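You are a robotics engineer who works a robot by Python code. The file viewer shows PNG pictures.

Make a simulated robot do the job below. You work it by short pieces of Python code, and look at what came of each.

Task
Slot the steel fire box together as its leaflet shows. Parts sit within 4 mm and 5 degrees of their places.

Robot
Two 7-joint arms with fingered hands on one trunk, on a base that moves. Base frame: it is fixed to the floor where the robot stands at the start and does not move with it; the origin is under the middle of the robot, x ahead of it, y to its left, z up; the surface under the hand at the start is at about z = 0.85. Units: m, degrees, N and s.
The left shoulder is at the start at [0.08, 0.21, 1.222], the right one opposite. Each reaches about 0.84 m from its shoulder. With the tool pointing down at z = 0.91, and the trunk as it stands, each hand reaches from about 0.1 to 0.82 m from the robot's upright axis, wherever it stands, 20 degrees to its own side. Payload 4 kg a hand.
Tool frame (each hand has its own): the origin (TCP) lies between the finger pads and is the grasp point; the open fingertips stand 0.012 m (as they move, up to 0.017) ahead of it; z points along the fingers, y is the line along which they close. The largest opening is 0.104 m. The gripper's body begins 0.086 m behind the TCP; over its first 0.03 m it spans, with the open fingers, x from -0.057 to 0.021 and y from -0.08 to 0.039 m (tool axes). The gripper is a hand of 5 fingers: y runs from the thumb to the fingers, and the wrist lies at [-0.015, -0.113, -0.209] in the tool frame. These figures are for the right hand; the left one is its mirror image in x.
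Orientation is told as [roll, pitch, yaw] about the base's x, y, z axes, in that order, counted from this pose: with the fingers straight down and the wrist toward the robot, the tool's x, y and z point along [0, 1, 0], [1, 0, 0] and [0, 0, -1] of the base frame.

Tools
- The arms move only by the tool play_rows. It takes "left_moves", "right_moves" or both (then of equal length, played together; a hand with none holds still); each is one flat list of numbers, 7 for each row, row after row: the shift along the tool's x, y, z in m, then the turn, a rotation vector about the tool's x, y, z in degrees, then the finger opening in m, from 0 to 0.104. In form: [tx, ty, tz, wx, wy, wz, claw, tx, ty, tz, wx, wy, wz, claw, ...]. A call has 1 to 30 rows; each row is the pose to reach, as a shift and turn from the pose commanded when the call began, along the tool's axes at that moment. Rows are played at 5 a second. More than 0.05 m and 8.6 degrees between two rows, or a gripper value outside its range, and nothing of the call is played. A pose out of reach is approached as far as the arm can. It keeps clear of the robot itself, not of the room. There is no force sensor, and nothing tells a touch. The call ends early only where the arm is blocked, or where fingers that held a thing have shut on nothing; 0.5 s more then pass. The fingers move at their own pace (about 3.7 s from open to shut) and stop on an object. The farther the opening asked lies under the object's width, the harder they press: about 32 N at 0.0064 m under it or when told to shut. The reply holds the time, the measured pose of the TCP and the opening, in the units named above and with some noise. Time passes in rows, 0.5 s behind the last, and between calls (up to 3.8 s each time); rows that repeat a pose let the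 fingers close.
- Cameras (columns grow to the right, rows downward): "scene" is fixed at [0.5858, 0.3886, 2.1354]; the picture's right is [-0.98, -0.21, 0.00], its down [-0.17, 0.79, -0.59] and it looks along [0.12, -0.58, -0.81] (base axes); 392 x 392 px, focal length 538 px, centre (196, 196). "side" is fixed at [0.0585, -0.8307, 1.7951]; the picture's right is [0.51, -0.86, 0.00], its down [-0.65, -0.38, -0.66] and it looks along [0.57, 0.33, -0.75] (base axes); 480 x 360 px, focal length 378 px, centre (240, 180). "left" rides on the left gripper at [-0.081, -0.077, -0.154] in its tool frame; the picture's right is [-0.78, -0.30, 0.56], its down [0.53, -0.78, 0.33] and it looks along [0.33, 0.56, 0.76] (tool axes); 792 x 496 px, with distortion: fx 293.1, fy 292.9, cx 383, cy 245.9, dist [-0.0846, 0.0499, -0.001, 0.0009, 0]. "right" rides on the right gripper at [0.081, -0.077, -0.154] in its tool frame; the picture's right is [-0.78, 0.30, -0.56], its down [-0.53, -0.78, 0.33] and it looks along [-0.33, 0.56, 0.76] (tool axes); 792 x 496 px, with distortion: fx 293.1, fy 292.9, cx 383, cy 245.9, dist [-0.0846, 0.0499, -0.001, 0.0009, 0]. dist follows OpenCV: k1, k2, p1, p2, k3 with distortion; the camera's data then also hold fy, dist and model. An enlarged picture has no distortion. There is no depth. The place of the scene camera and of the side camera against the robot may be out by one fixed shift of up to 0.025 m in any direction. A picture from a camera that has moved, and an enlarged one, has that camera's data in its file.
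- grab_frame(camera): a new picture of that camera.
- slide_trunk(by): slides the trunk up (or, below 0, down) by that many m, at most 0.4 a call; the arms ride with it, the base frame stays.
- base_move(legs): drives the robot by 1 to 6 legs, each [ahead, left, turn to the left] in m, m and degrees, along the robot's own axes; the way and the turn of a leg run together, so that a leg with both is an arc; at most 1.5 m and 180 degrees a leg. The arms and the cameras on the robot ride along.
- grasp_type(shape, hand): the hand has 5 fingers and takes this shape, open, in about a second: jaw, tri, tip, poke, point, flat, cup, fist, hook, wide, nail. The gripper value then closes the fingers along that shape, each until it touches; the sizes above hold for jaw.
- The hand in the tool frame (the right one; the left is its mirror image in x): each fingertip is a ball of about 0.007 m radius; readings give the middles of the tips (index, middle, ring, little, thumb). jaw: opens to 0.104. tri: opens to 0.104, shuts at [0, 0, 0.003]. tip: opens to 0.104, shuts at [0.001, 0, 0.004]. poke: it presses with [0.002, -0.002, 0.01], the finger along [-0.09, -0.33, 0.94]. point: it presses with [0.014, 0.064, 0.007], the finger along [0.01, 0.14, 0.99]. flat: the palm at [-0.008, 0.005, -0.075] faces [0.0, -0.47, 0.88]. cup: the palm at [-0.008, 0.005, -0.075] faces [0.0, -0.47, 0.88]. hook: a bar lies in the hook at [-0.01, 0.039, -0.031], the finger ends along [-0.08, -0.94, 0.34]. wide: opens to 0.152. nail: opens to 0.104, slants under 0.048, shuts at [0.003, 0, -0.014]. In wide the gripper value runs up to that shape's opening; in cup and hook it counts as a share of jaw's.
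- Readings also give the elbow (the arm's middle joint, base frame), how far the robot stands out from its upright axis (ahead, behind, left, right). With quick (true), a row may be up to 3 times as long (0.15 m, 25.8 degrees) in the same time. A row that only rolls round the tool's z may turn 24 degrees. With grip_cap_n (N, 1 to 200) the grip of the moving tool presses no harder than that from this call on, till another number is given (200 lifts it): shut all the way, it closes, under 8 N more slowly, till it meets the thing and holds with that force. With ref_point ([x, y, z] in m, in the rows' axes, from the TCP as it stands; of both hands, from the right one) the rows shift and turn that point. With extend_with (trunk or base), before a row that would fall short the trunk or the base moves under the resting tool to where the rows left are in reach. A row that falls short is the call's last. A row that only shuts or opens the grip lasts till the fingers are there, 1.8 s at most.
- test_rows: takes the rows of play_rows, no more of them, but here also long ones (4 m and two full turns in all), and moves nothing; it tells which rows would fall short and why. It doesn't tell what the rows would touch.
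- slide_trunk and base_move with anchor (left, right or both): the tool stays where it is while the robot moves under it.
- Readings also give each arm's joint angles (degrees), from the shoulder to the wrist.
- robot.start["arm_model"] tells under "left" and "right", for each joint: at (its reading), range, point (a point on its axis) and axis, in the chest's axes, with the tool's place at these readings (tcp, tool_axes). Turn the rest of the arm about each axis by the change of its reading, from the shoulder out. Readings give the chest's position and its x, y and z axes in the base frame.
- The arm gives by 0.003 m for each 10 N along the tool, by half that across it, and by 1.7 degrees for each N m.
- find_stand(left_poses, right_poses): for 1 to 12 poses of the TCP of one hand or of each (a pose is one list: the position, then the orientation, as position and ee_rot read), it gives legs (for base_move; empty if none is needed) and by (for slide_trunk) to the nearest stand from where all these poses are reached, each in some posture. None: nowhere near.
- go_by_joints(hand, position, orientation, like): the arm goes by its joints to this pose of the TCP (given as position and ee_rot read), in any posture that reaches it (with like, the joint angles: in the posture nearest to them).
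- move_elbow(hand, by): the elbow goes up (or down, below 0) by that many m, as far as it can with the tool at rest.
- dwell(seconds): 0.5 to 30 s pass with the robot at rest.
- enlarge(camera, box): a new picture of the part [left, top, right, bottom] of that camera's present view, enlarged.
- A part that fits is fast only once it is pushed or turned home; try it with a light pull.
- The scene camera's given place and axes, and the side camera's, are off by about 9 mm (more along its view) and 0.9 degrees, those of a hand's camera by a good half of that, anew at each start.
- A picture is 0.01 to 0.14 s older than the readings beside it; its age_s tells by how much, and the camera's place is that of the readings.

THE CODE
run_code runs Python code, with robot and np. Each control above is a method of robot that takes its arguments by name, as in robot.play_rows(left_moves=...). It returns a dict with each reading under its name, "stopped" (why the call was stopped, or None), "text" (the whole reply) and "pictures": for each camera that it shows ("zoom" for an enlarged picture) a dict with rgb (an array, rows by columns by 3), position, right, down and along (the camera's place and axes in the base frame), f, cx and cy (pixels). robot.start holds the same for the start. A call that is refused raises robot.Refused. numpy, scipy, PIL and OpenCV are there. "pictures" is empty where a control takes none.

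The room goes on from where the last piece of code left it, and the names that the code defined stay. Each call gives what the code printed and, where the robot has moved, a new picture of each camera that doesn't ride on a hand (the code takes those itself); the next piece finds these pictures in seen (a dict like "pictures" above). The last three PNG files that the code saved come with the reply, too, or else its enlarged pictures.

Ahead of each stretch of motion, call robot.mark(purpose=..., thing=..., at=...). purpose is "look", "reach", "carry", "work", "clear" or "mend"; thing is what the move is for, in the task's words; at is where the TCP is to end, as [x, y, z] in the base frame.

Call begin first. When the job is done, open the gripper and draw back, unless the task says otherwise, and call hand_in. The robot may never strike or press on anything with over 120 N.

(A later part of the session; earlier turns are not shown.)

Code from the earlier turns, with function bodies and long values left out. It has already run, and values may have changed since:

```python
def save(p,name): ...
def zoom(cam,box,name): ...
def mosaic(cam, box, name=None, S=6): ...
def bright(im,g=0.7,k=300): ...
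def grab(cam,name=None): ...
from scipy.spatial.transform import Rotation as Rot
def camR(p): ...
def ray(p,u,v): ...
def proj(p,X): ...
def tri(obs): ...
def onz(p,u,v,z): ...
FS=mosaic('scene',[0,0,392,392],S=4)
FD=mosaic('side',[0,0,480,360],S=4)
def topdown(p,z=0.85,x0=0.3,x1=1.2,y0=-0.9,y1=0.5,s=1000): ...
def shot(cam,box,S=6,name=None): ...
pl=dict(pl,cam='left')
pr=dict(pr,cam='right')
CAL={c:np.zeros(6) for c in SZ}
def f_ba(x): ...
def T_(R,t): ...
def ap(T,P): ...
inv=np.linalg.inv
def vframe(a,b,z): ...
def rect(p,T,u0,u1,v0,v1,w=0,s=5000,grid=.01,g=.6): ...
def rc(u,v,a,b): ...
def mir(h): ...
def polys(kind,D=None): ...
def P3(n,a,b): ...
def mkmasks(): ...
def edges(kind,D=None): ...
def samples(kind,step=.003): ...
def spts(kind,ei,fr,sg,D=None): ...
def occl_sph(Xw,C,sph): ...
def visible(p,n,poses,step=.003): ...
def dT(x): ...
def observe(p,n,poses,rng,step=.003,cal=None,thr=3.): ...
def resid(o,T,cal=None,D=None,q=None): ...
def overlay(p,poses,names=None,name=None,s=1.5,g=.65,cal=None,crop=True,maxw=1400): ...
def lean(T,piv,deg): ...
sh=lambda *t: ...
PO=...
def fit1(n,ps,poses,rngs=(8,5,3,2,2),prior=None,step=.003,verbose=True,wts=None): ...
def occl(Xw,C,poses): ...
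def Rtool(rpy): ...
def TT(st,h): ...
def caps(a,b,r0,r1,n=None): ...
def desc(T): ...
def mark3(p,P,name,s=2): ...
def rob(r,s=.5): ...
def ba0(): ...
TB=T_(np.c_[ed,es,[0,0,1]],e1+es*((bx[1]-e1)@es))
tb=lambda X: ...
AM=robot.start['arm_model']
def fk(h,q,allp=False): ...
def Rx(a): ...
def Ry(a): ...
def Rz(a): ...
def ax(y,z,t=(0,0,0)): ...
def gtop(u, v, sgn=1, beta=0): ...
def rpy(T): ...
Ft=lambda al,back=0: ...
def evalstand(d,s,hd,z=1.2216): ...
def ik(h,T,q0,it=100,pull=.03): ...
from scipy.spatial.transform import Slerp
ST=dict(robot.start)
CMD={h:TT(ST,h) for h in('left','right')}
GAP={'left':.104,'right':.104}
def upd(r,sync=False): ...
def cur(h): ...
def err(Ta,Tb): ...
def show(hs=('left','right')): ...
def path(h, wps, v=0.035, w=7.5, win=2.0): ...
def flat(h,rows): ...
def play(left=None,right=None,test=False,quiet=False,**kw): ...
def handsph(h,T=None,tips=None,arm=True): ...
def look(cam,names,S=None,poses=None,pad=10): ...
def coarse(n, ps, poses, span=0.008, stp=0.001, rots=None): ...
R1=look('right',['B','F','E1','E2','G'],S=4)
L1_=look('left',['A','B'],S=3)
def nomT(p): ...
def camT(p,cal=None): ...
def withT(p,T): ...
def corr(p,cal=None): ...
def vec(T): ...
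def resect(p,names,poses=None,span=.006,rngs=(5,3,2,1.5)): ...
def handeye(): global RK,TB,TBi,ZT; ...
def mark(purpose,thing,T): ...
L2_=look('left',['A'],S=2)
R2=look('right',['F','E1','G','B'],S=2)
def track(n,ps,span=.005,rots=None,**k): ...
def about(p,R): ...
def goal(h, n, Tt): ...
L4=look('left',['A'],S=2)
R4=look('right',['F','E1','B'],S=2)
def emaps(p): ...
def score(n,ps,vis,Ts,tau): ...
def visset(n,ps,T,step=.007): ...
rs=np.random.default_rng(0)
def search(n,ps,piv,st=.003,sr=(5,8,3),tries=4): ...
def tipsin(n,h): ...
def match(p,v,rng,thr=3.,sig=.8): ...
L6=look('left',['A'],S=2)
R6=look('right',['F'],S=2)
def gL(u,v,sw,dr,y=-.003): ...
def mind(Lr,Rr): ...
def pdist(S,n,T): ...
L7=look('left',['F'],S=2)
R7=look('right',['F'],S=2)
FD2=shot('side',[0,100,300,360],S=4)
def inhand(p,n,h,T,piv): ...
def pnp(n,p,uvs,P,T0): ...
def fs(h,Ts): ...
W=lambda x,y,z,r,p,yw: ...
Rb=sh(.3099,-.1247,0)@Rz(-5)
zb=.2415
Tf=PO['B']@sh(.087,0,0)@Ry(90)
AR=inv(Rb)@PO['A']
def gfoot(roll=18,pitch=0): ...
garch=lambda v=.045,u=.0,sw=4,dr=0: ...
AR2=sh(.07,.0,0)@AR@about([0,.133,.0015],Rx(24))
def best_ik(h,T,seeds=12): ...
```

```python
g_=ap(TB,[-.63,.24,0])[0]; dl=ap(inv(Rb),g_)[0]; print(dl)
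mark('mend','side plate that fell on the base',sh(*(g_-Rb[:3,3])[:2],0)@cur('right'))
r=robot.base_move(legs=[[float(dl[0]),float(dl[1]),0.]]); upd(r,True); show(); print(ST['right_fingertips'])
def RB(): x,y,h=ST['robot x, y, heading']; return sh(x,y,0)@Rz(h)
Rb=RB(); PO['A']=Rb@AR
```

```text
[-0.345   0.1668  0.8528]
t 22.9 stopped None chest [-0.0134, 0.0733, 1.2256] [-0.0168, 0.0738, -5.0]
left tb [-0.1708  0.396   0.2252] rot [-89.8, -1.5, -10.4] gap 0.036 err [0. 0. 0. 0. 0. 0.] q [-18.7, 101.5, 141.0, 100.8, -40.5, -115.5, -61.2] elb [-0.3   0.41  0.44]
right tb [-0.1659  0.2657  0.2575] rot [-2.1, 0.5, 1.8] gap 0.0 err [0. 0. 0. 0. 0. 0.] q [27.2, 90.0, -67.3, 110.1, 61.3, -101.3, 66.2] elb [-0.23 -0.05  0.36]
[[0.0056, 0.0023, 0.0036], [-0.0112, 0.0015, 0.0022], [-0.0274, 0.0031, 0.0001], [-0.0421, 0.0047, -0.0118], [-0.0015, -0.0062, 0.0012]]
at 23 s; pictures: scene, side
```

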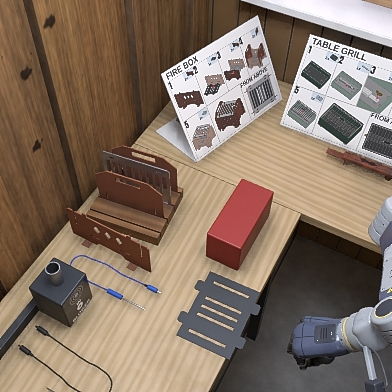

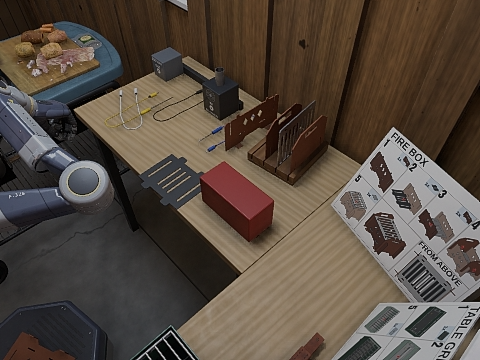

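```python
def gbj(h,T,like):
    r=robot.go_by_joints(hand=h,position=[float(x) for x in T[:3,3]],orientation=[float(x) for x in rpy(T)],like=[float(x) for x in like]); upd(r)
    CMD[h]=T.copy() if not r['stopped'] and np.linalg.norm(err(cur(h),T)[:3])<8 else cur(h); show([h])
def CH(): return T_(Rot.from_matrix(np.array(ST['chest axes']).T).as_matrix(),ST['chest position'])
DZ=.24
preR=sh(0,0,DZ)@Rb@sh(.01,-.01,.05)@AR@gfoot(18,4)
AR3=sh(.07,.0,0)@AR@about([0,.133,.0015],Rx(35))
preL=sh(0,0,DZ)@Rb@sh(.02,.03,0)@AR3@garch(-.05)
qR,e,m,P=ik('right',inv(CH())@preR,[-30,-25,-27,44,60,42,-8]); print(qR,e,m,P[3])
qL,e,m,P=ik('left',inv(CH())@preL,[-30,0,-15,55,20,-60,50]); print(qL,e,m,P[3])
mark('mend','side plate that fell on the base',preR); gbj('right',preR,qR)
mark('mend','side plate that fell on the base',preL); gbj('left',preL,qL)
```

```text
[-44.2304 -36.4334 -15.0312  65.2458  57.0193  25.9986 -17.7206] 1.1946060153978315e-15 29.566633021521113 [-0.058  -0.3476 -0.2295]
[-26.8135  -8.5744 -10.5752  75.5022   7.5298 -72.1527  45.1227] 1.4597542276870249e-16 42.84726109277716 [ 0.0218  0.2434 -0.2938]
t 28.8 stopped None chest [-0.0163, 0.0718, 1.2241] [-0.0168, 0.0738, -5.0]
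right tb [-0.5044  0.183  -0.2893] rot [18.8, -4.2, 8.1] gap 0.0 err [ 1.5 -1.1 -0.4  0.2  0.  -0.3] q [-42.7, -36.9, -15.0, 65.9, 55.6, 25.2, -17.5] elb [-0.63 -0.11  0.14]
t 34.6 stopped None chest [-0.0173, 0.0731, 1.2236] [-0.0168, 0.0738, -5.0]
left tb [-0.4558  0.3074 -0.2445] rot [-3.0, 46.7, 3.5] gap 0.036 err [ 1.6  0.7  0.1  0.2  0.  -0. ] q [-30.1, -8.5, -7.7, 75.8, 7.9, -72.5, 45.6] elb [-0.65  0.49  0.08]
at 35 s; pictures: scene, side
```

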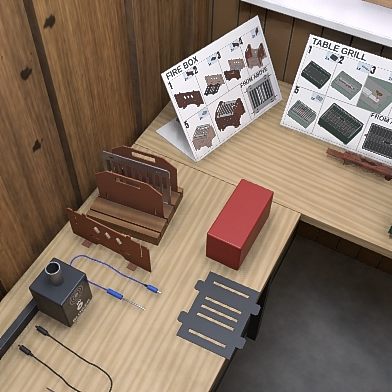

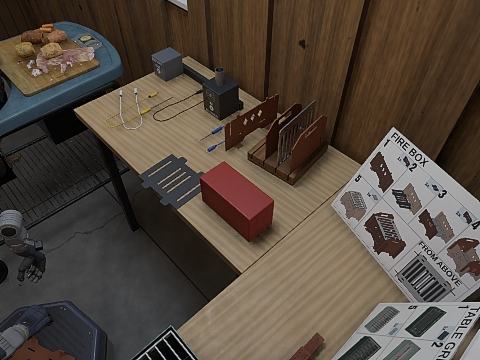

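```python
mark('mend','side plate that fell on the base',sh(0,0,-DZ)@preR)
r=robot.slide_trunk(by=-DZ); upd(r,True); show()
Rb=RB(); PO['A']=Rb@AR
La=look('left',['A'],S=2,pad=30); Ra=look('right',['A'],S=2,pad=30); La['air']=Ra['air']=True
search('A',[La],[0,.06,0],st=.005,sr=(1,1,2)); print(desc(inv(Rb)@PO['A'])); AL=PO['A'].copy()
search('A',[Ra],[0,.06,0],st=.003,sr=(1,1,1)); print(desc(inv(Rb)@PO['A']))
overlay(La,PO,['A'],'a.png',s=1,crop=False); overlay(Ra,PO,['A'],'b.png',s=1,crop=False);
```

```text
t 38.0 stopped None chest [-0.017, 0.073, 0.9845] [-0.0168, 0.0738, -5.0]
left tb [-0.4576  0.3058 -0.4841] rot [-3.0, 46.7, 3.5] gap 0.036 err [0. 0. 0. 0. 0. 0.] q [-27.5, -8.7, -9.7, 76.1, 7.5, -72.7, 45.2] elb [-0.65  0.49 -0.16]
right tb [-0.506   0.1853 -0.5281] rot [18.8, -4.2, 8.1] gap 0.0 err [0. 0. 0. 0. 0. 0.] q [-42.9, -36.9, -15.0, 66.0, 56.3, 25.2, -18.0] elb [-0.62 -0.11 -0.1 ]
A scores [0.23 0.23 0.23 0.23] A [('left', 440, 0.11)]
A vs guess [-2.01 -6.7   9.89 -0.73  0.26  0.  ] | pos [-0.5479  0.2533 -0.5804] yaw -66.15 uz -0.07 wz -82.37 vz -7.63
pos [ 0.0811 -0.0042  0.2724] yaw -76.57 uz -0.07 wz -82.36 vz -7.64
A scores [0.17] A [('right', 321, 0.21)]
A vs guess [ 1.13  3.2  -3.25  0.03 -0.14 -0.12] | pos [-0.5467  0.2565 -0.5837] yaw -66.27 uz -0.04 wz -82.23 vz -7.77
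pos [ 0.0828 -0.0013  0.2691] yaw -76.70 uz -0.05 wz -82.22 vz -7.78
at 38 s; pictures: scene, side, a.png, b.png
```

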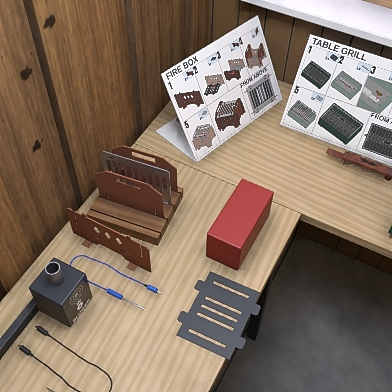

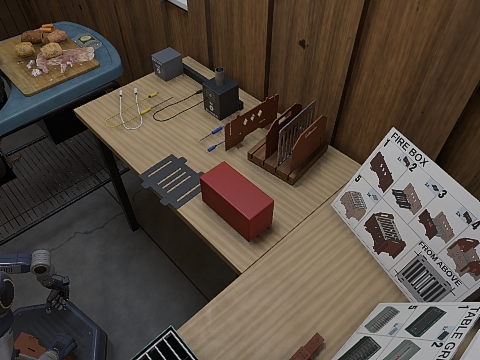

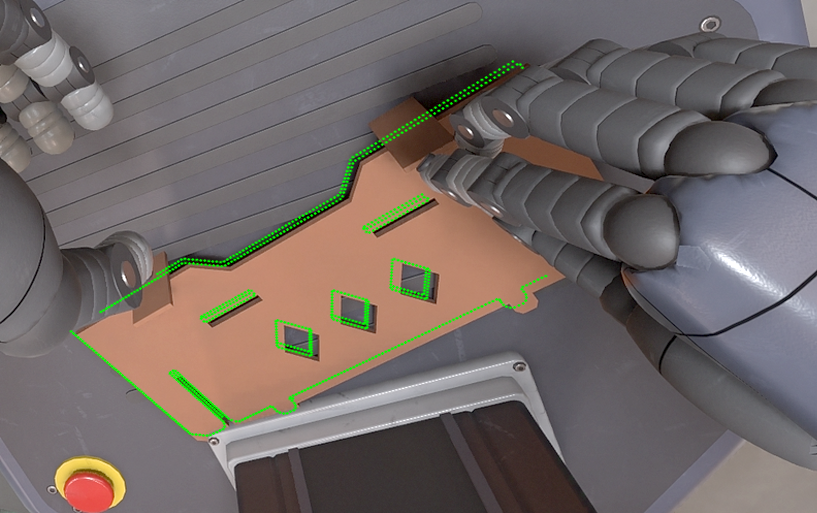

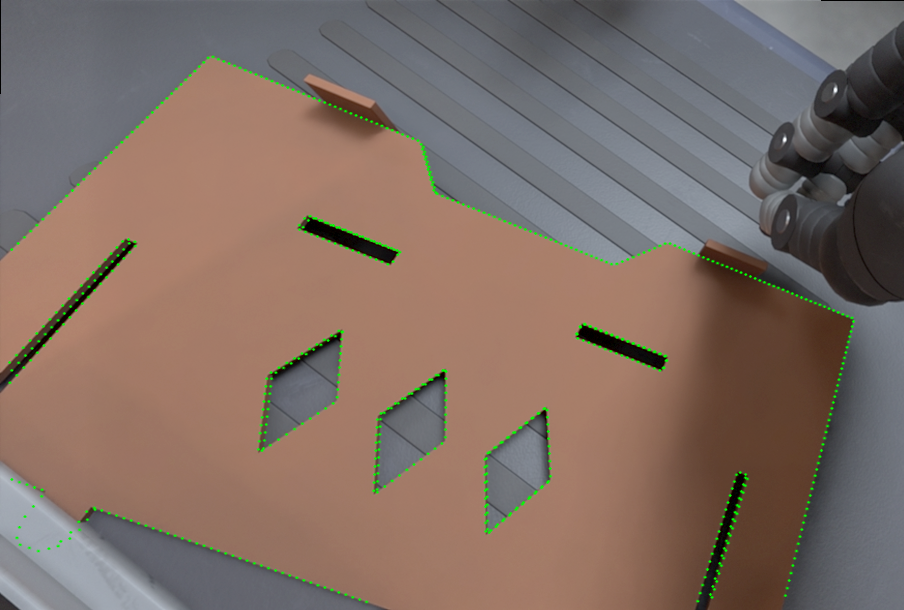

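```python
CIT={'left':inv(TT(robot.start,'left'))@nomT(pl),'right':inv(TT(robot.start,'right'))@nomT(pr)}
def toolof(p): return camT(p)@inv(dT(CAL[p['cam']]))@inv(CIT[p['cam']])
def to(p,T): return T@inv(toolof(p))@CMD[p['cam']]
def tipsp(n,p): 
    h=p['cam']; print('tips in',n,np.round(ap(inv(PO[n])@toolof(p),ST[h+'_fingertips'])*1000,1).tolist())
    X=inv(PO[n])@toolof(p); print('  tcp in',n,np.round(X[:3,3]*1000,2),'x',np.round(X[:3,0],3),'z',np.round(X[:3,2],3))
print(np.round(err(toolof(Ra),cur('right')),2))
g=to(Ra,PO['A']@sh(0,0,-.0005)@gfoot(18,2))
Rr=path('right',[(g@sh(0,0,-.028),.02,.012,3),(g,.02,.01)])
print(robot.test_rows(right_moves=flat('right',Rr))['text'].split('\n')[0])
mark('mend','side plate that fell on the base: take its foot',g)
if play(None,Rr):
    Rb1=look('right',['A'],S=2,pad=30); Rb1['air']=True; search('A',[Rb1],[0,.06,0],st=.002,sr=(1,1,1)); tipsp('A',Rb1)
    z=zoom('left',[480,240,680,400],'a.png'); save(bright(z['rgb']),'a.png'); overlay(Rb1,PO,['A'],'b.png',s=1,crop=False)
```

```text
[-0.51  1.3  -1.83 -0.01  0.18  0.07]
every row is in reach
t 39.8 stopped None chest [-0.017, 0.0731, 0.9846] [-0.0168, 0.0738, -5.0]
right tb [-0.5177  0.1874 -0.5693] rot [17.7, -5.9, 8.7] gap 0.0203 err [ 0.2 -0.1 -0.2 -0.3 -0.1  0.4] q [-42.5, -28.8, -21.8, 50.0, 53.8, 34.9, -10.5] elb [-0.6  -0.08 -0.12]
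A scores [0.15] A [('right', 290, 0.22)]
A vs guess [ 0.48 -2.66  1.05  0.   -0.12 -0.01] | pos [-0.5463  0.2538 -0.5826] yaw -66.29 uz 0.00 wz -82.12 vz -7.88
tips in A [[66.5, -17.9, -10.7], [82.6, -17.2, -5.6], [100.1, -18.5, -3.7], [117.0, -21.2, -11.5], [72.9, 16.9, -11.3]]
  tcp in A [ 73.53  -0.74 -13.13] x [-0.952 -0.005 -0.305] z [-0.305  0.037  0.952]
at 40 s; pictures: scene, side, a.png, b.png
```

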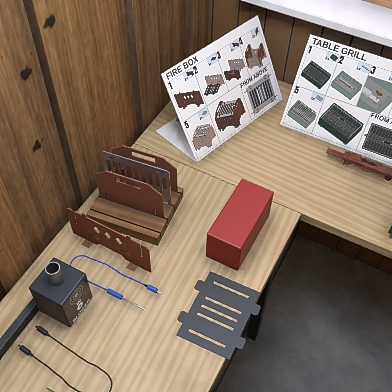

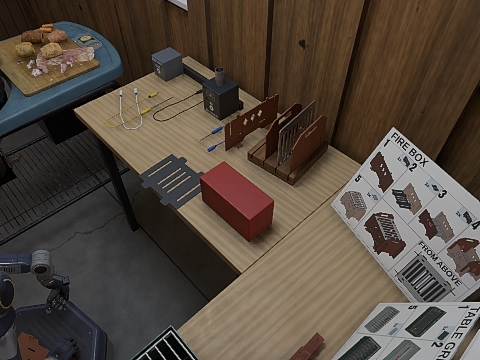

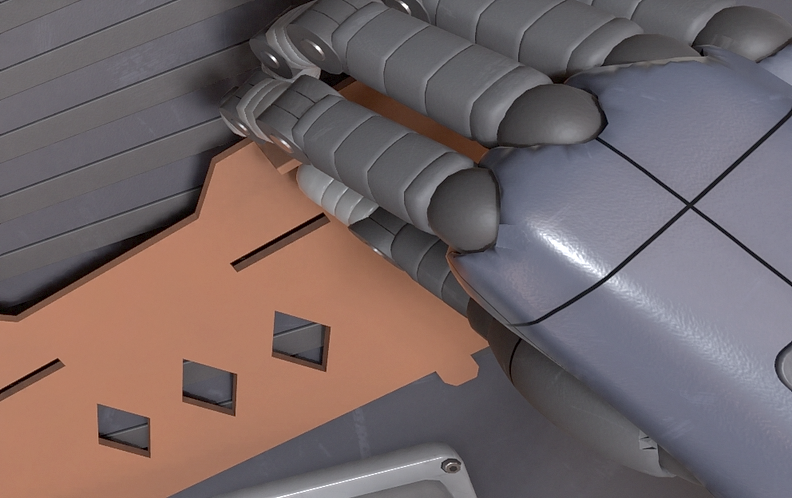

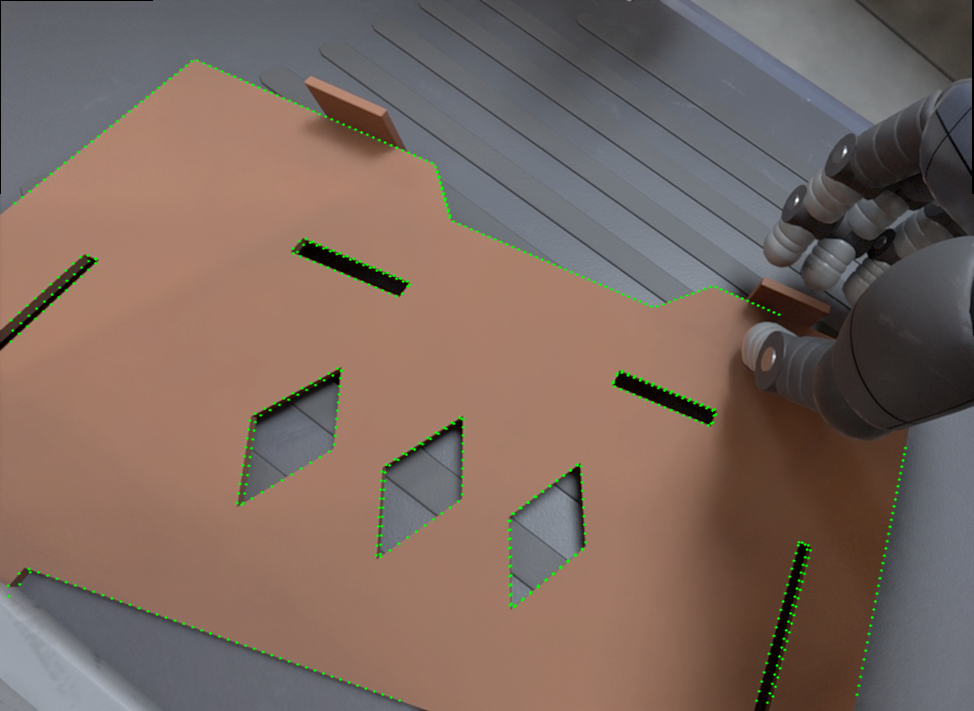

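```python
def inplate(n,h,*t): return PO[n]@sh(*t)@inv(PO[n])@CMD[h]
g=inplate('A','right',.0005,.001,.0012)
play(None,[(g,0.)]*5,grip_cap_n=20); print(ST['right_fingertips'])
def see(cam,n,piv,st=.003,sr=(3,3,3),name=None,S=2,tries=4,extra=()):
    p=look(cam,[n]+list(extra),S=S,pad=30); p['air']=True; search(n,[p],piv,st=st,sr=sr,tries=tries)
    if cam in('left','right'): tipsp(n,p)
    if name: overlay(p,PO,[n]+list(extra),name,s=1,crop=False,maxw=1000)
    return p
Rb1=see('right','A',[.075,0,0],sr=(2,2,2),name='a.png'); print(desc(inv(Rb)@PO['A']))
```

```text
t 41.3 stopped None chest [-0.0169, 0.0731, 0.9845] [-0.0168, 0.0738, -5.0]
right tb [-0.5177  0.186  -0.5699] rot [17.6, -5.9, 8.8] gap 0.0002 err [ 0.8 -0.6  0.6 -0.4 -0.1  0.5] q [-42.6, -28.6, -21.9, 49.5, 53.7, 35.3, -10.1] elb [-0.6  -0.08 -0.12]
[[0.0042, 0.0067, 0.0025], [-0.0109, 0.0067, 0.0046], [-0.028, 0.002, 0.0009], [-0.0425, 0.003, -0.012], [0.0001, -0.0062, 0.0019]]
A scores [0.15] A [('right', 292, 0.2)]
A vs guess [-1.68  1.22 -1.91  0.04  0.09 -0.01] | pos [-0.5479  0.255  -0.5846] yaw -66.30 uz -0.07 wz -82.18 vz -7.82
tips in A [[69.6, -6.4, -10.6], [83.4, -6.3, -4.0], [100.8, -1.7, -2.5], [118.5, -3.1, -10.4], [73.8, 6.4, -10.3]]
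  tcp in A [ 74.43   0.18 -11.91] x [-0.953 -0.003 -0.303] z [-0.303  0.036  0.952]
pos [ 0.0813 -0.0025  0.2683] yaw -76.72 uz -0.07 wz -82.17 vz -7.83
at 41 s; pictures: scene, side, a.png
```

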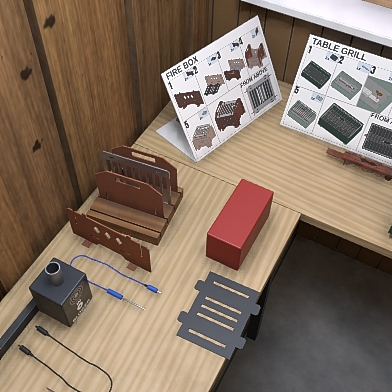

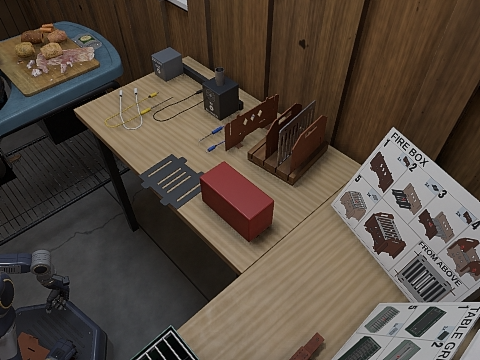

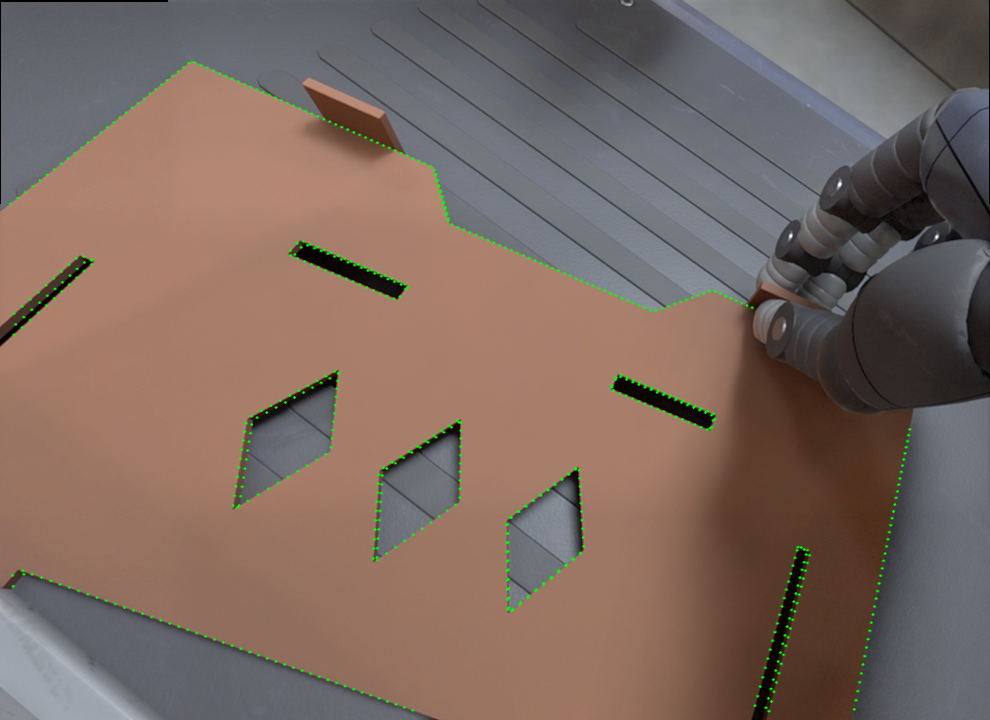

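```python
A0=PO['A'].copy(); fw=Rb[:3,0]
Ak=lambda k: sh(*(fw*.06*k))@A0@about([0,.133,.0015],Rx(32*k))
Rr=path('right',[(goal('right','A',Ak(k)),0,.012) for k in(.25,.5,.75,1)],w=4)
print(len(Rr),robot.test_rows(right_moves=flat('right',Rr))['text'].split('\n')[0],mind([(CMD['left'],0)],Rr),pdist(handsph('left'),'A',Ak(1)))
mark('mend','side plate that fell on the base: raise its edge',Rr[-1][0])
if play(None,Rr):
    PO['A']=Ak(1); print(ST['right_fingertips'])
    Rb2=see('right','A',[.075,0,-.01],sr=(6,6,6),name='a.png'); print(desc(inv(Rb)@PO['A']))
    Lb2=see('left','A',[.075,0,-.01],sr=(2,2,2),name='b.png'); print(desc(inv(Rb)@PO['A']))
```

```text
10 every row is in reach [0.098 0.098 0.096 0.094 0.093 0.093 0.094 0.095 0.096 0.096] 0.07209856788071621
t 43.9 stopped None chest [-0.017, 0.073, 0.9845] [-0.0168, 0.0738, -5.0]
right tb [-0.4942  0.1815 -0.5067] rot [17.8, -38.0, 8.8] gap 0.0001 err [-0.2 -0.8 -0.6 -0.2 -0.1  0.5] q [-34.4, -23.5, -36.0, 28.0, 42.3, 79.2, -1.9] elb [-0.6  -0.05 -0.14]
[[0.0042, 0.0048, 0.0025], [-0.0123, 0.0063, 0.004], [-0.0281, 0.0018, -0.0013], [-0.0426, 0.0025, -0.0118], [-0.0017, -0.0072, 0.0036]]
A scores [0.13] A [('right', 311, 0.2)]
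A vs guess [-5.3  -3.62 -5.5  -5.28  3.79  3.73] | pos [-0.522   0.25   -0.5233] yaw -62.42 uz 3.06 wz -55.77 vz -34.05
tips in A [[69.2, -5.9, -12.3], [84.4, -6.6, -5.8], [100.7, -0.8, -5.5], [117.8, 0.2, -10.9], [73.5, 6.3, -8.6]]
  tcp in A [ 73.54  -0.66 -13.02] x [-0.947 -0.054 -0.316] z [-0.311 -0.086  0.947]
pos [ 0.1059 -0.0121  0.3295] yaw -72.84 uz 3.05 wz -55.76 vz -34.06
A scores [0.16] A [('left', 387, 0.11)]
A vs guess [-0.39 -0.67  1.2  -0.09  0.01  0.  ] | pos [-0.5224  0.2493 -0.5221] yaw -62.41 uz 3.13 wz -55.81 vz -34.00
tips in A [[-12.8, -93.1, 38.2], [-28.6, -95.7, 39.2], [-45.3, -101.4, 39.3], [-58.8, -114.9, 40.4], [-20.6, -88.3, -10.9]]
  tcp in A [-19.04 -94.19  13.36] x [-0.994 -0.103  0.047] z [-0.094  0.983  0.155]
pos [ 0.1054 -0.0127  0.3307] yaw -72.83 uz 3.13 wz -55.80 vz -34.01
at 44 s; pictures: scene, side, a.png, b.png
```

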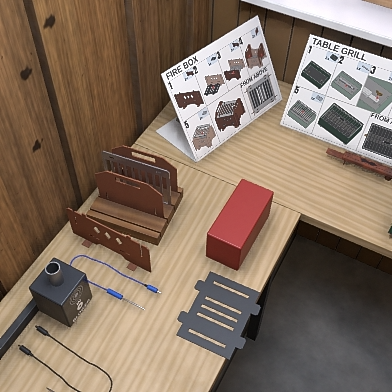

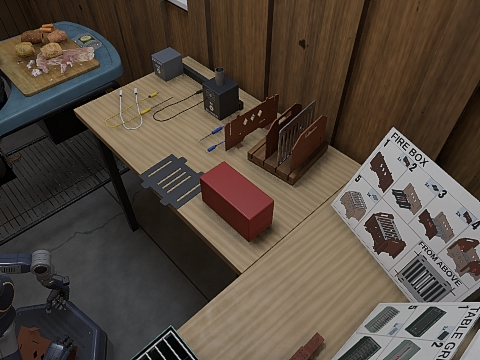

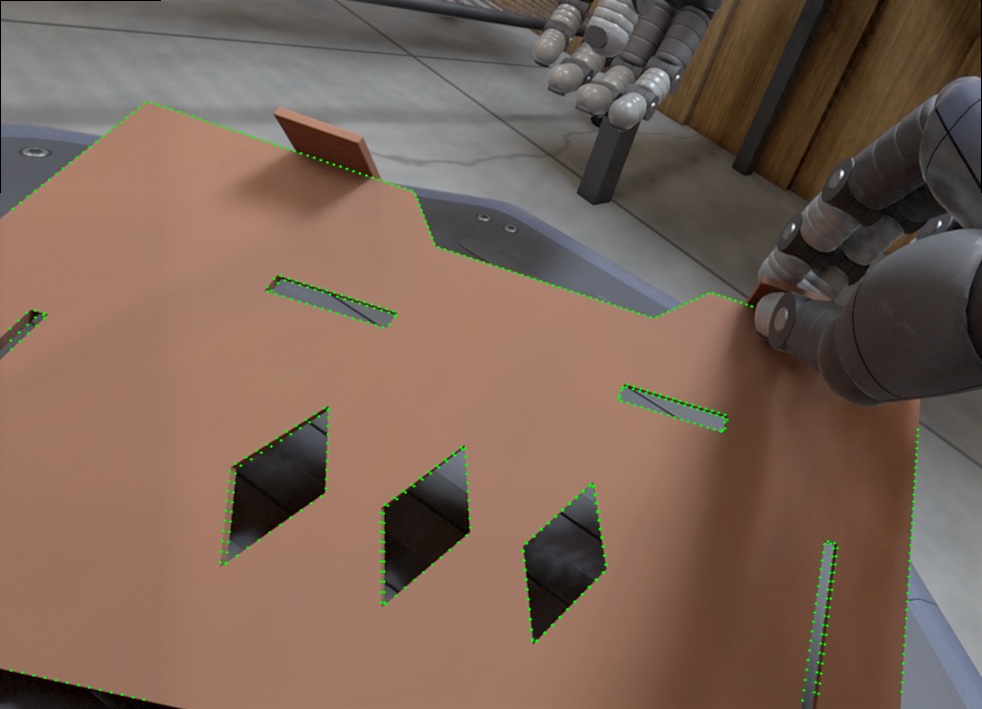

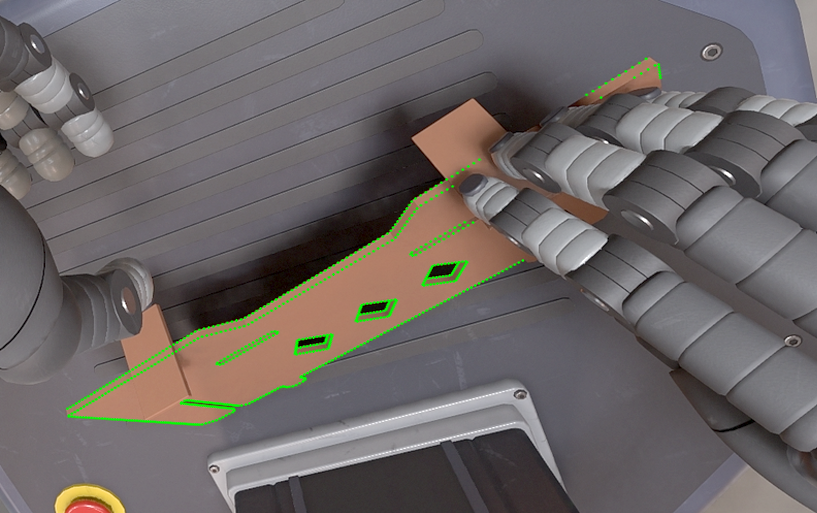

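```python
g=to(Lb2,PO['A']@garch(.05,.005,6,-2)); pre=to(Lb2,PO['A']@garch(-.015,.005,6,-2))
Lr=path('left',[(pre,.028,.025),(g,.026,.016)])
print(len(Lr),robot.test_rows(left_moves=flat('left',Lr))['text'].split('\n')[0],mind(Lr,[(CMD['right'],0)]))
mark('mend','side plate that fell on the base: take it with the left hand',g)
if play(Lr):
    Lb3=see('left','A',[.075,0,-.01],sr=(2,2,2),name='a.png'); Rb3=see('right','A',[.075,0,-.01],sr=(2,2,2),name='b.png')
```

```text
10 every row is in reach [0.092 0.079 0.063 0.051 0.046 0.045 0.045 0.045 0.041 0.039]
t 46.3 stopped None chest [-0.0171, 0.073, 0.9845] [-0.0168, 0.0738, -5.0]
left tb [-0.5535  0.2247 -0.5535] rot [-13.7, 52.6, -2.5] gap 0.0272 err [-0.1  1.2 -1.  -0.2 -0.2 -0.1] q [-33.1, -7.2, -25.1, 56.5, 20.0, -49.3, 57.1] elb [-0.64  0.49 -0.16]
A scores [0.23 0.23 0.23 0.23] A [('left', 225, 0.1)]
A vs guess [-1.49 -0.44  0.46  0.26 -0.01  0.22] | pos [-0.5239  0.2489 -0.5217] yaw -62.20 uz 2.91 wz -55.70 vz -34.14
tips in A [[13.8, 49.7, 22.0], [-2.0, 48.7, 24.2], [-20.0, 45.6, 26.7], [-33.9, 33.5, 29.7], [2.6, 50.5, -18.5]]
  tcp in A [ 5.72 46.44  2.57] x [-0.993 -0.005  0.115] z [-0.001  0.999  0.034]
A scores [0.14] A [('right', 293, 0.2)]
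A vs guess [ 1.92  1.28 -1.73  0.12 -0.01  0.01] | pos [-0.5219  0.2502 -0.5234] yaw -62.20 uz 2.81 wz -55.64 vz -34.21
tips in A [[67.3, -6.2, -13.4], [84.8, -6.4, -6.4], [100.1, -0.6, -4.4], [118.1, 0.4, -11.7], [73.1, 6.2, -10.3]]
  tcp in A [ 73.88  -0.5  -13.58] x [-0.949 -0.056 -0.31 ] z [-0.305 -0.083  0.949]
at 46 s; pictures: scene, side, a.png, b.png
```

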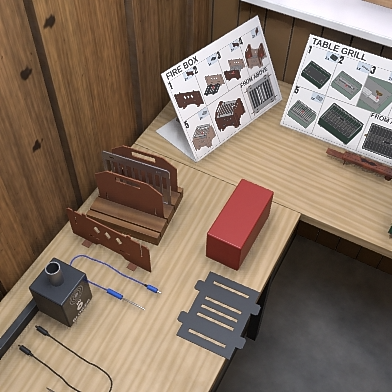

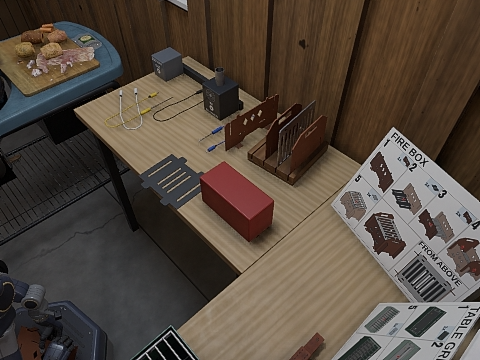

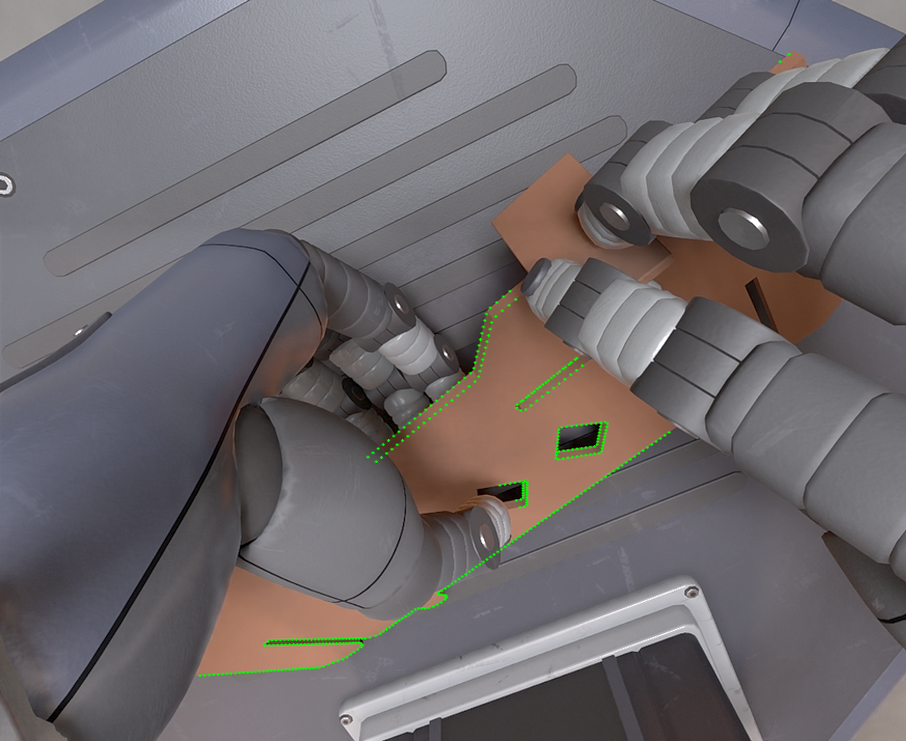

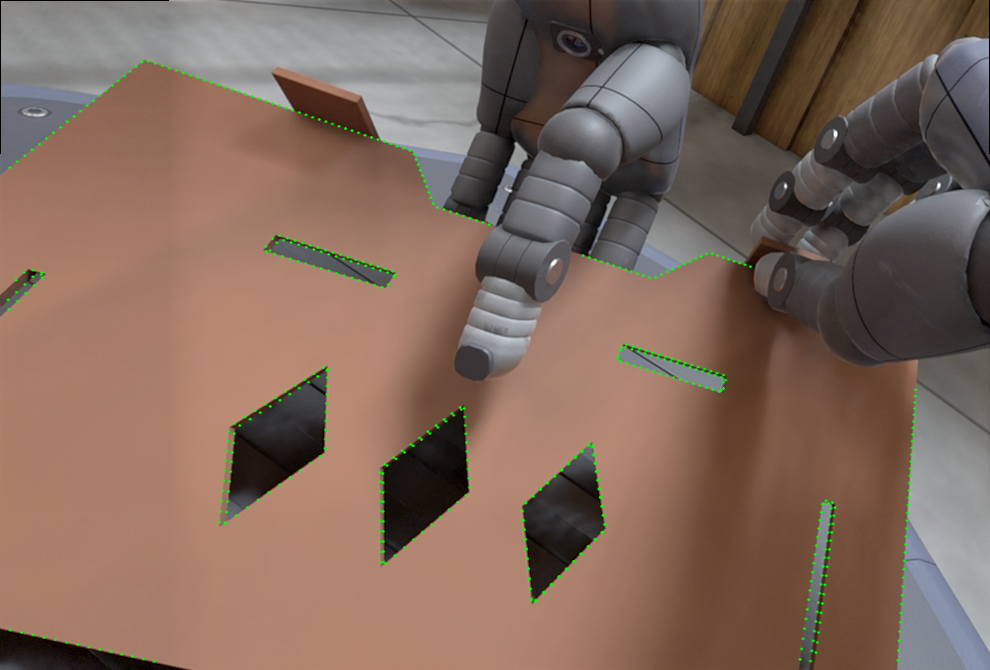

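```python
play([(CMD['left'],0.)]*6,grip_cap_n=20); print(ST['left_fingertips'])
Lb4=see('left','A',[.0,.05,0],sr=(2,2,2))
tp=np.array(ST['left_fingertips']); assert tp[0,1]-tp[4,1]<.018
Rr=[(CMD['right'],.02)]*3; GAP['right']=.02
Rr+=path('right',[(inplate('A','right',.008,-.003,-.022),.024,.015),(inplate('A','right',.075,-.02,-.04),.03,.025)])
print(robot.test_rows(right_moves=flat('right',Rr))['text'].split('\n')[0])
mark('mend','side plate: right hand lets go of the foot',Rr[-1][0])
play(None,Rr); print(ST['left_fingertips'])
Lb4=see('left','A',[.0,.05,0],sr=(4,4,2),name='a.png'); Rb4=see('right','A',[.075,0,-.01],sr=(2,2,2),name='b.png'); print(desc(inv(Rb)@PO['A']))
```

```text
t 48.4 stopped None chest [-0.0171, 0.073, 0.9845] [-0.0168, 0.0738, -5.0]
left tb [-0.5543  0.2255 -0.5525] rot [-13.5, 52.6, -2.4] gap 0.0009 err [-0.9  2.   0.  -0.1 -0.2 -0.1] q [-33.1, -7.3, -25.1, 56.6, 20.0, -49.3, 57.1] elb [-0.64  0.49 -0.16]
[[-0.0054, 0.0037, 0.0037], [0.0098, 0.0039, 0.0014], [0.0271, 0.0012, -0.0003], [0.0427, 0.003, -0.0127], [0.0005, -0.0083, 0.0025]]
A scores [0.14] A [('left', 241, 0.09)]
A vs guess [-0.93 -0.51  0.51 -1.27  0.77 -0.54] | pos [-0.5229  0.2496 -0.5229] yaw -62.67 uz 3.58 wz -56.84 vz -32.91
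tips in A [[11.2, 50.7, 4.3], [-3.9, 48.3, 5.9], [-21.4, 46.6, 4.9], [-36.7, 34.0, 7.5], [4.1, 50.1, -7.1]]
  tcp in A [ 5.45 47.16  0.93] x [-0.995 -0.008  0.101] z [-0.002  0.998  0.056]
every row is in reach
t 51.6 stopped None chest [-0.0171, 0.0726, 0.9849] [-0.0168, 0.0738, -5.0]
right tb [-0.4656  0.1155 -0.4576] rot [18.0, -37.9, 8.6] gap 0.0299 err [-0.3 -0.5 -0.5 -0.1  0.   0.4] q [-56.4, -38.5, -17.2, 50.4, 44.8, 74.4, -2.7] elb [-0.59 -0.14 -0.09]
[[-0.0038, 0.0065, 0.0046], [0.0118, 0.0046, 0.0022], [0.0267, 0.0007, -0.0003], [0.0427, 0.003, -0.0127], [-0.0005, -0.0072, 0.0024]]
A scores [0.1] A [('left', 389, 0.11)]
A vs guess [ 0.33 -0.27 -2.87  3.66  1.24  4.99] | pos [-0.5225  0.2494 -0.5258] yaw -57.70 uz -0.21 wz -56.27 vz -33.72
tips in A [[9.5, 51.1, 5.0], [-6.1, 48.2, 6.2], [-21.4, 45.2, 5.3], [-36.2, 32.1, 10.3], [3.5, 49.3, -7.8]]
  tcp in A [ 4.58 46.59 -0.76] x [-0.978 -0.039  0.203] z [-0.031  0.999  0.042]
A scores [0.2] A [('right', 238, 0.2)]
A vs guess [ 2.01  1.09 -1.09  0.21  0.02  0.03] | pos [-0.5205  0.2505 -0.5268] yaw -57.67 uz -0.40 wz -56.18 vz -33.82
tips in A [[139.2, -39.3, -69.5], [156.1, -38.2, -65.5], [172.9, -36.0, -66.0], [190.8, -36.7, -74.5], [140.8, 5.6, -65.4]]
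  tcp in A [143.53 -17.42 -70.64] x [-0.97  -0.089 -0.228] z [-0.219 -0.096  0.971]
pos [ 0.1074 -0.0119  0.326 ] yaw -68.09 uz -0.40 wz -56.17 vz -33.83
at 52 s; pictures: scene, side, a.png, b.png
```

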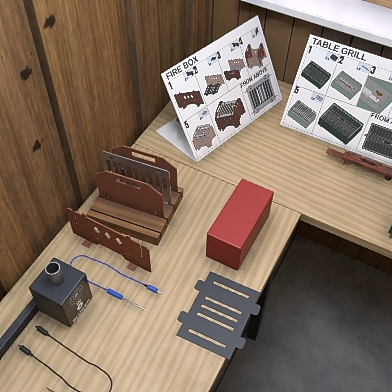

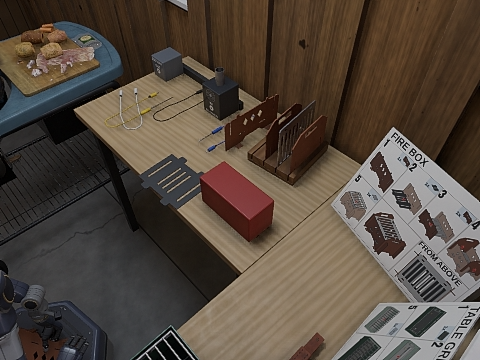

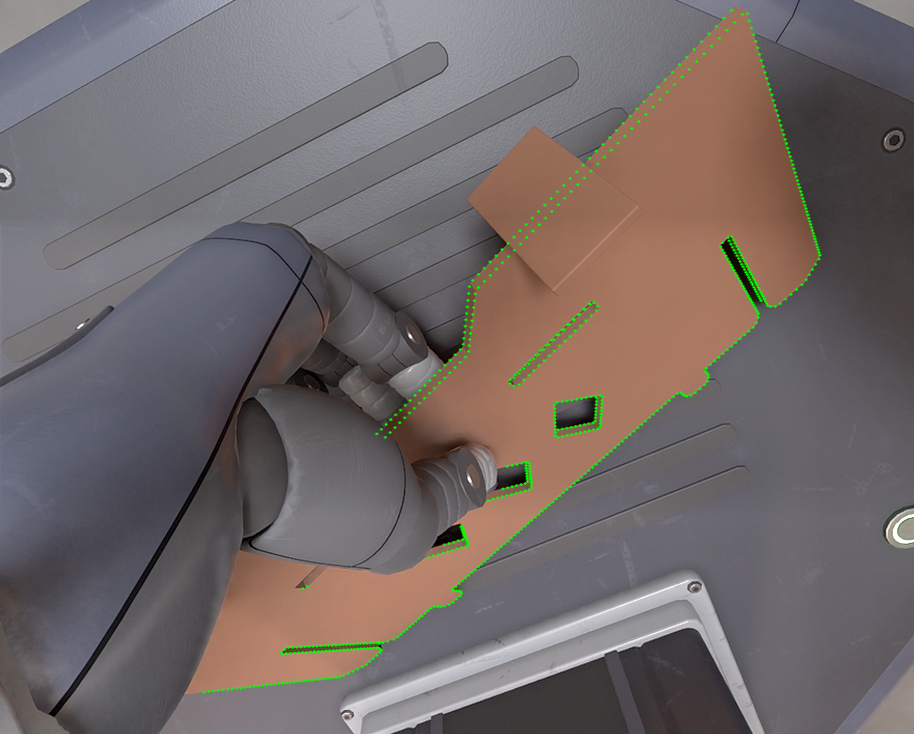

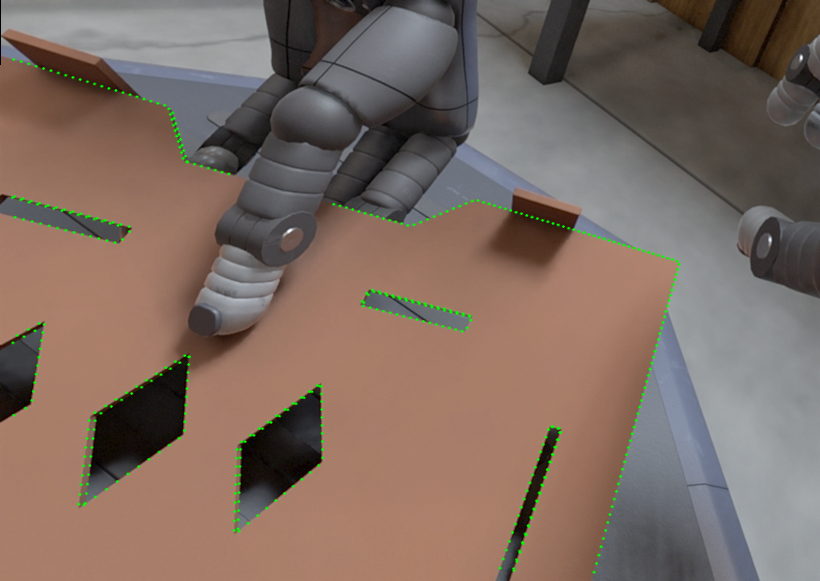

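```python
search('A',[Lb4],[0,.05,0],sr=(1,1,1))
A0=PO['A'].copy()
A1_=sh(*(fw*.03))@sh(0,0,.04)@A0@about([0,.05,0],Rx(-27))
Lr=path('left',[(goal('left','A',sh(*(fw*.005))@sh(0,0,.014)@A0@about([0,.05,0],Rx(-4))),0,.008),(goal('left','A',A1_),0,.01)],w=4)
Rr=path('right',[(Rb@sh(.10,-.10,.12)@inv(Rb)@CMD['right']@Rx(20),.03,.025)])
play(Lr,Rr,test=True)
mark('mend','side plate that fell on the base: lift it',Lr[-1][0])
if play(Lr,Rr):
    PO['A']=A1_; print(ST['left_fingertips']); Lb5=see('left','A',[.0,.05,0],sr=(7,4,2),name='a.png'); print(desc(inv(Rb)@PO['A']))
```

```text
A scores [0.1] A [('left', 389, 0.12)]
A vs guess [-2.01 -1.09  1.09 -0.21 -0.02 -0.03] | pos [-0.5225  0.2494 -0.5258] yaw -57.70 uz -0.21 wz -56.28 vz -33.72
10 rows: every row is in reach
left fingertips at the last pose, as now bent (base frame): [[0.079, 0.028, 0.333], [0.077, 0.043, 0.333], [0.075, 0.059, 0.333], [0.083, 0.077, 0.33], [0.078, 0.033, 0.346]]
right fingertips at the last pose, as now bent (base frame): [[0.217, -0.188, 0.52], [0.223, -0.204, 0.516], [0.227, -0.221, 0.516], [0.231, -0.238, 0.524], [0.178, -0.205, 0.505]]
!! t: 53.3
left_position: [0.0648, 0.0354, 0.3217]
left_ee_rot: [-21.8, 63.0, -9.4]
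left_finger_gap: 0.0003
left_shape: jaw
left_fingertips: [[-0.0018, 0.0052, 0.0042], [0.0108, 0.004, 0.0007], [0.0267, 0.0007, -0.0003], [0.0427, 0.003, -0.0127], [0.0017, -0.008, 0.0018]]
left_joint angles: [-29.0, -3.6, -19.3, 53.2, 32.8, -59.1, 41.6]
left_elbow: [0.0518, 0.3035, 0.6857]
right_position: [0.1505, -0.1417, 0.4517]
right_ee_rot: [16.3, -28.7, 11.6]
right_finger_gap: 0.0301
right_shape: jaw
right_fingertips: [[0.0059, 0.0211, 0.0042], [-0.0115, 0.0216, 0.0042], [-0.0279, 0.0213, -0.0001], [-0.0432, 0.0245, -0.0123], [-0.0006, -0.0235, 0.0035]]
right_joint angles: [-69.2, -57.3, -3.0, 79.9, 50.1, 53.1, -5.1]
right_elbow: [-0.0685, -0.3781, 0.8407]
left joints allow a turn about the tool's z of: [70.0, -60.0]
right joints allow a turn about the tool's z of: [130.0, -80.0]
trunk travel left (down, up): [-0.359, 0.481]
robot x, y, heading: [-0.0168, 0.0739, -5.0]
stands out: [0.27, 0.27, 0.31, 0.527]
chest position: [-0.0167, 0.073, 0.9848]
chest axes: [[0.9963, -0.0855, -0.0008], [0.0855, 0.9963, 0.0004], [0.0007, -0.0005, 1.0]]
stopped in row 7 (right hand): the arm was blocked; the commanded pose is now the measured one
at 53 s; pictures: scene, side
```

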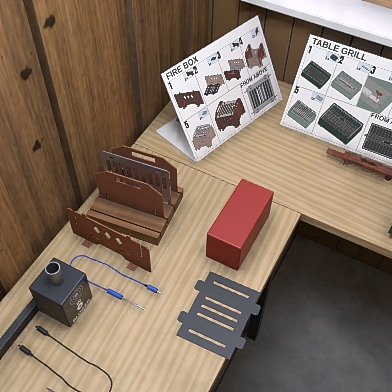

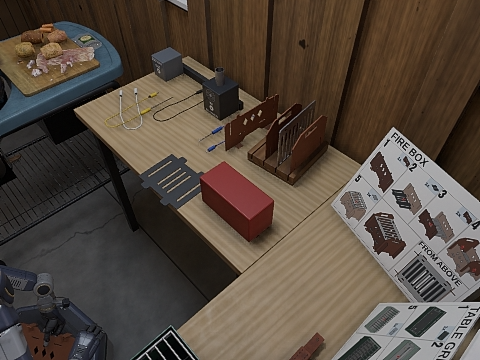

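```python
show()
GAP['left']=0.;GAP['right']=.03
PO['A']=cur('left')@inv(toolof(Lb4))@A0; Lb5=see('left','A',[.0,.05,0],sr=(7,4,2),name='a.png'); print(desc(inv(Rb)@PO['A']))
def simarm(h,q0,Ts,C,Wt=np.ones(7),k=0.,qp=None):
    rg=np.array(AM[h]['range']); q=np.array(q0,float); out=[]; off=None
    for T in Ts:
        T=inv(C)@T
        for it in range(6):
            F,P,Ax=fk(h,q,True); e=np.r_[T[:3,3]-F[:3,3],.3*Rot.from_matrix(T[:3,:3]@F[:3,:3].T).as_rotvec()]
            J=np.vstack([np.cross(Ax,F[:3,3]-P).T,.3*Ax.T]); w=Wt.copy()
            for rep in range(3):
                Ji=(w[:,None]*J.T)@inv((J*w)@J.T+1e-5*np.eye(6)); dq=Ji@e*(.6 if it<3 else 1)
                if k: dq+=(np.eye(7)-Ji@J)@(w>0)*0+(np.eye(7)-Ji@J)@(np.radians(qp-q)*k*(w>0))
                qn=q+np.degrees(dq); hit=((qn<rg[:,0])&(dq<0))|((qn>rg[:,1])&(dq>0))
                if not hit.any(): break
                w[hit]=0
            q=np.clip(qn,rg[:,0]-.6,rg[:,1]+.6)
        out.append((q.copy(),ap(C,fk(h,q,True)[1]),np.linalg.norm(e)))
    return out
def lin(Ta,Tb,n=15):
    sl=Slerp([0,1],Rot.from_matrix([Ta[:3,:3],Tb[:3,:3]])); return [T_(sl(t).as_matrix(),Ta[:3,3]*(1-t)+Tb[:3,3]*t) for t in np.linspace(0,1,n+1)[1:]]
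def chest(st): return T_(Rot.from_matrix(np.array(st['chest axes'])).as_matrix().T,st['chest position'])
cases=[('left',L1_['st'],L2_['st']),('right',R1['st'],R2['st']),('left',L2_['st'],L4['st']),('left',L4['st'],L6['st']),('right',R4['st'],R6['st']),('left',L6['st'],L7['st']),('right',R6['st'],R7['st']),('right',Rb1['st'],Rb2['st']),('left',Lb2['st'],Lb3['st']),('right',Rb3['st'],Rb4['st']),('right',Rb4['st'],ST)]
for h,a,b in cases:
    o=simarm(h,a[h+'_joint angles'],lin(TT(a,h),TT(b,h)),chest(b)); print(h,np.round(o[-1][0]),np.round(b[h+'_joint angles']),'elbow err',np.round(np.linalg.norm(o[-1][1][3]-b[h+'_elbow']),3))
print(np.round(err(chest(ST),CH()),2))
```

```text
t 53.3 stopped stopped in row 7 (right hand): the arm was blocked; the commanded pose is now the measured one chest [-0.0167, 0.073, 0.9848] [-0.0168, 0.0739, -5.0]
left tb [-0.5395  0.2274 -0.5311] rot [-21.8, 63.0, -9.4] gap 0.0003 err [0. 0. 0. 0. 0. 0.] q [-29.0, -3.6, -19.3, 53.2, 32.8, -59.1, 41.6] elb [-0.62  0.48 -0.17]
right tb [-0.4098  0.0795 -0.4011] rot [16.3, -28.7, 11.6] gap 0.0301 err [0. 0. 0. 0. 0. 0.] q [-69.2, -57.3, -3.0, 79.9, 50.1, 53.1, -5.1] elb [-0.56 -0.21 -0.01]
A scores [0.16] A [('left', 357, 0.09)]
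A vs guess [ -6.54   1.48  13.32   4.34 -12.73   0.61] | pos [-0.5118  0.2559 -0.5007] yaw -57.41 uz 2.94 wz -54.29 vz -35.55
tips in A [[10.4, 51.9, 4.9], [-2.0, 47.9, 6.5], [-18.1, 45.8, 6.1], [-32.8, 33.6, 13.3], [5.0, 46.9, -6.8]]
  tcp in A [ 8.06 46.71  0.96] x [-0.986 -0.03   0.165] z [-0.061  0.98  -0.188]
pos [ 0.117  -0.0082  0.3522] yaw -67.84 uz 2.94 wz -54.28 vz -35.56
left [ -59.   19.   12.  121.  -31. -108.   28.] [ -92.   27.   51.  121.  -43. -100.   16.] elbow err 0.08
right [ 21.  82. -42.  23.  78. -96. -87.] [ 23.  83. -50.  25.  86. -94. -86.] elbow err 0.013
left [ -99.   19.   52.  129.  -33. -103.   11.] [ -94.   17.   45.  130.  -31. -104.   14.] elbow err 0.015
left [-95.   9.  46. 132. -24. -99.  13.] [-91.   8.  41. 133. -24. -99.  14.] elbow err 0.007
right [  27.   88.  -45.   44.   90. -106.  -66.] [  28.   88.  -46.   46.   92. -105.  -65.] elbow err 0.008
left [ -45.   36.   82.  101.   57. -104.   12.] [ -19.  102.  141.  101.  -41. -115.  -61.] elbow err 0.36
right [  23.   82.  -61.  110.   54. -109.   61.] [  27.   90.  -67.  110.   61. -101.   66.] elbow err 0.051
right [-35. -23. -37.  28.  44.  79.  -2.] [-34. -24. -36.  28.  42.  79.  -2.] elbow err 0.003
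left [-34.  -7. -25.  56.  21. -49.  57.] [-33.  -7. -25.  56.  20. -49.  57.] elbow err 0.006
right [-55. -39. -16.  50.  42.  74.  -2.] [-56. -38. -17.  50.  45.  74.  -3.] elbow err 0.008
right [-69. -57.  -3.  80.  50.  53.  -5.] [-69. -57.  -3.  80.  50.  53.  -5.] elbow err 0.003
[ 0.  0.  0.  0.  0. -0.]
at 53 s; pictures: a.png
```

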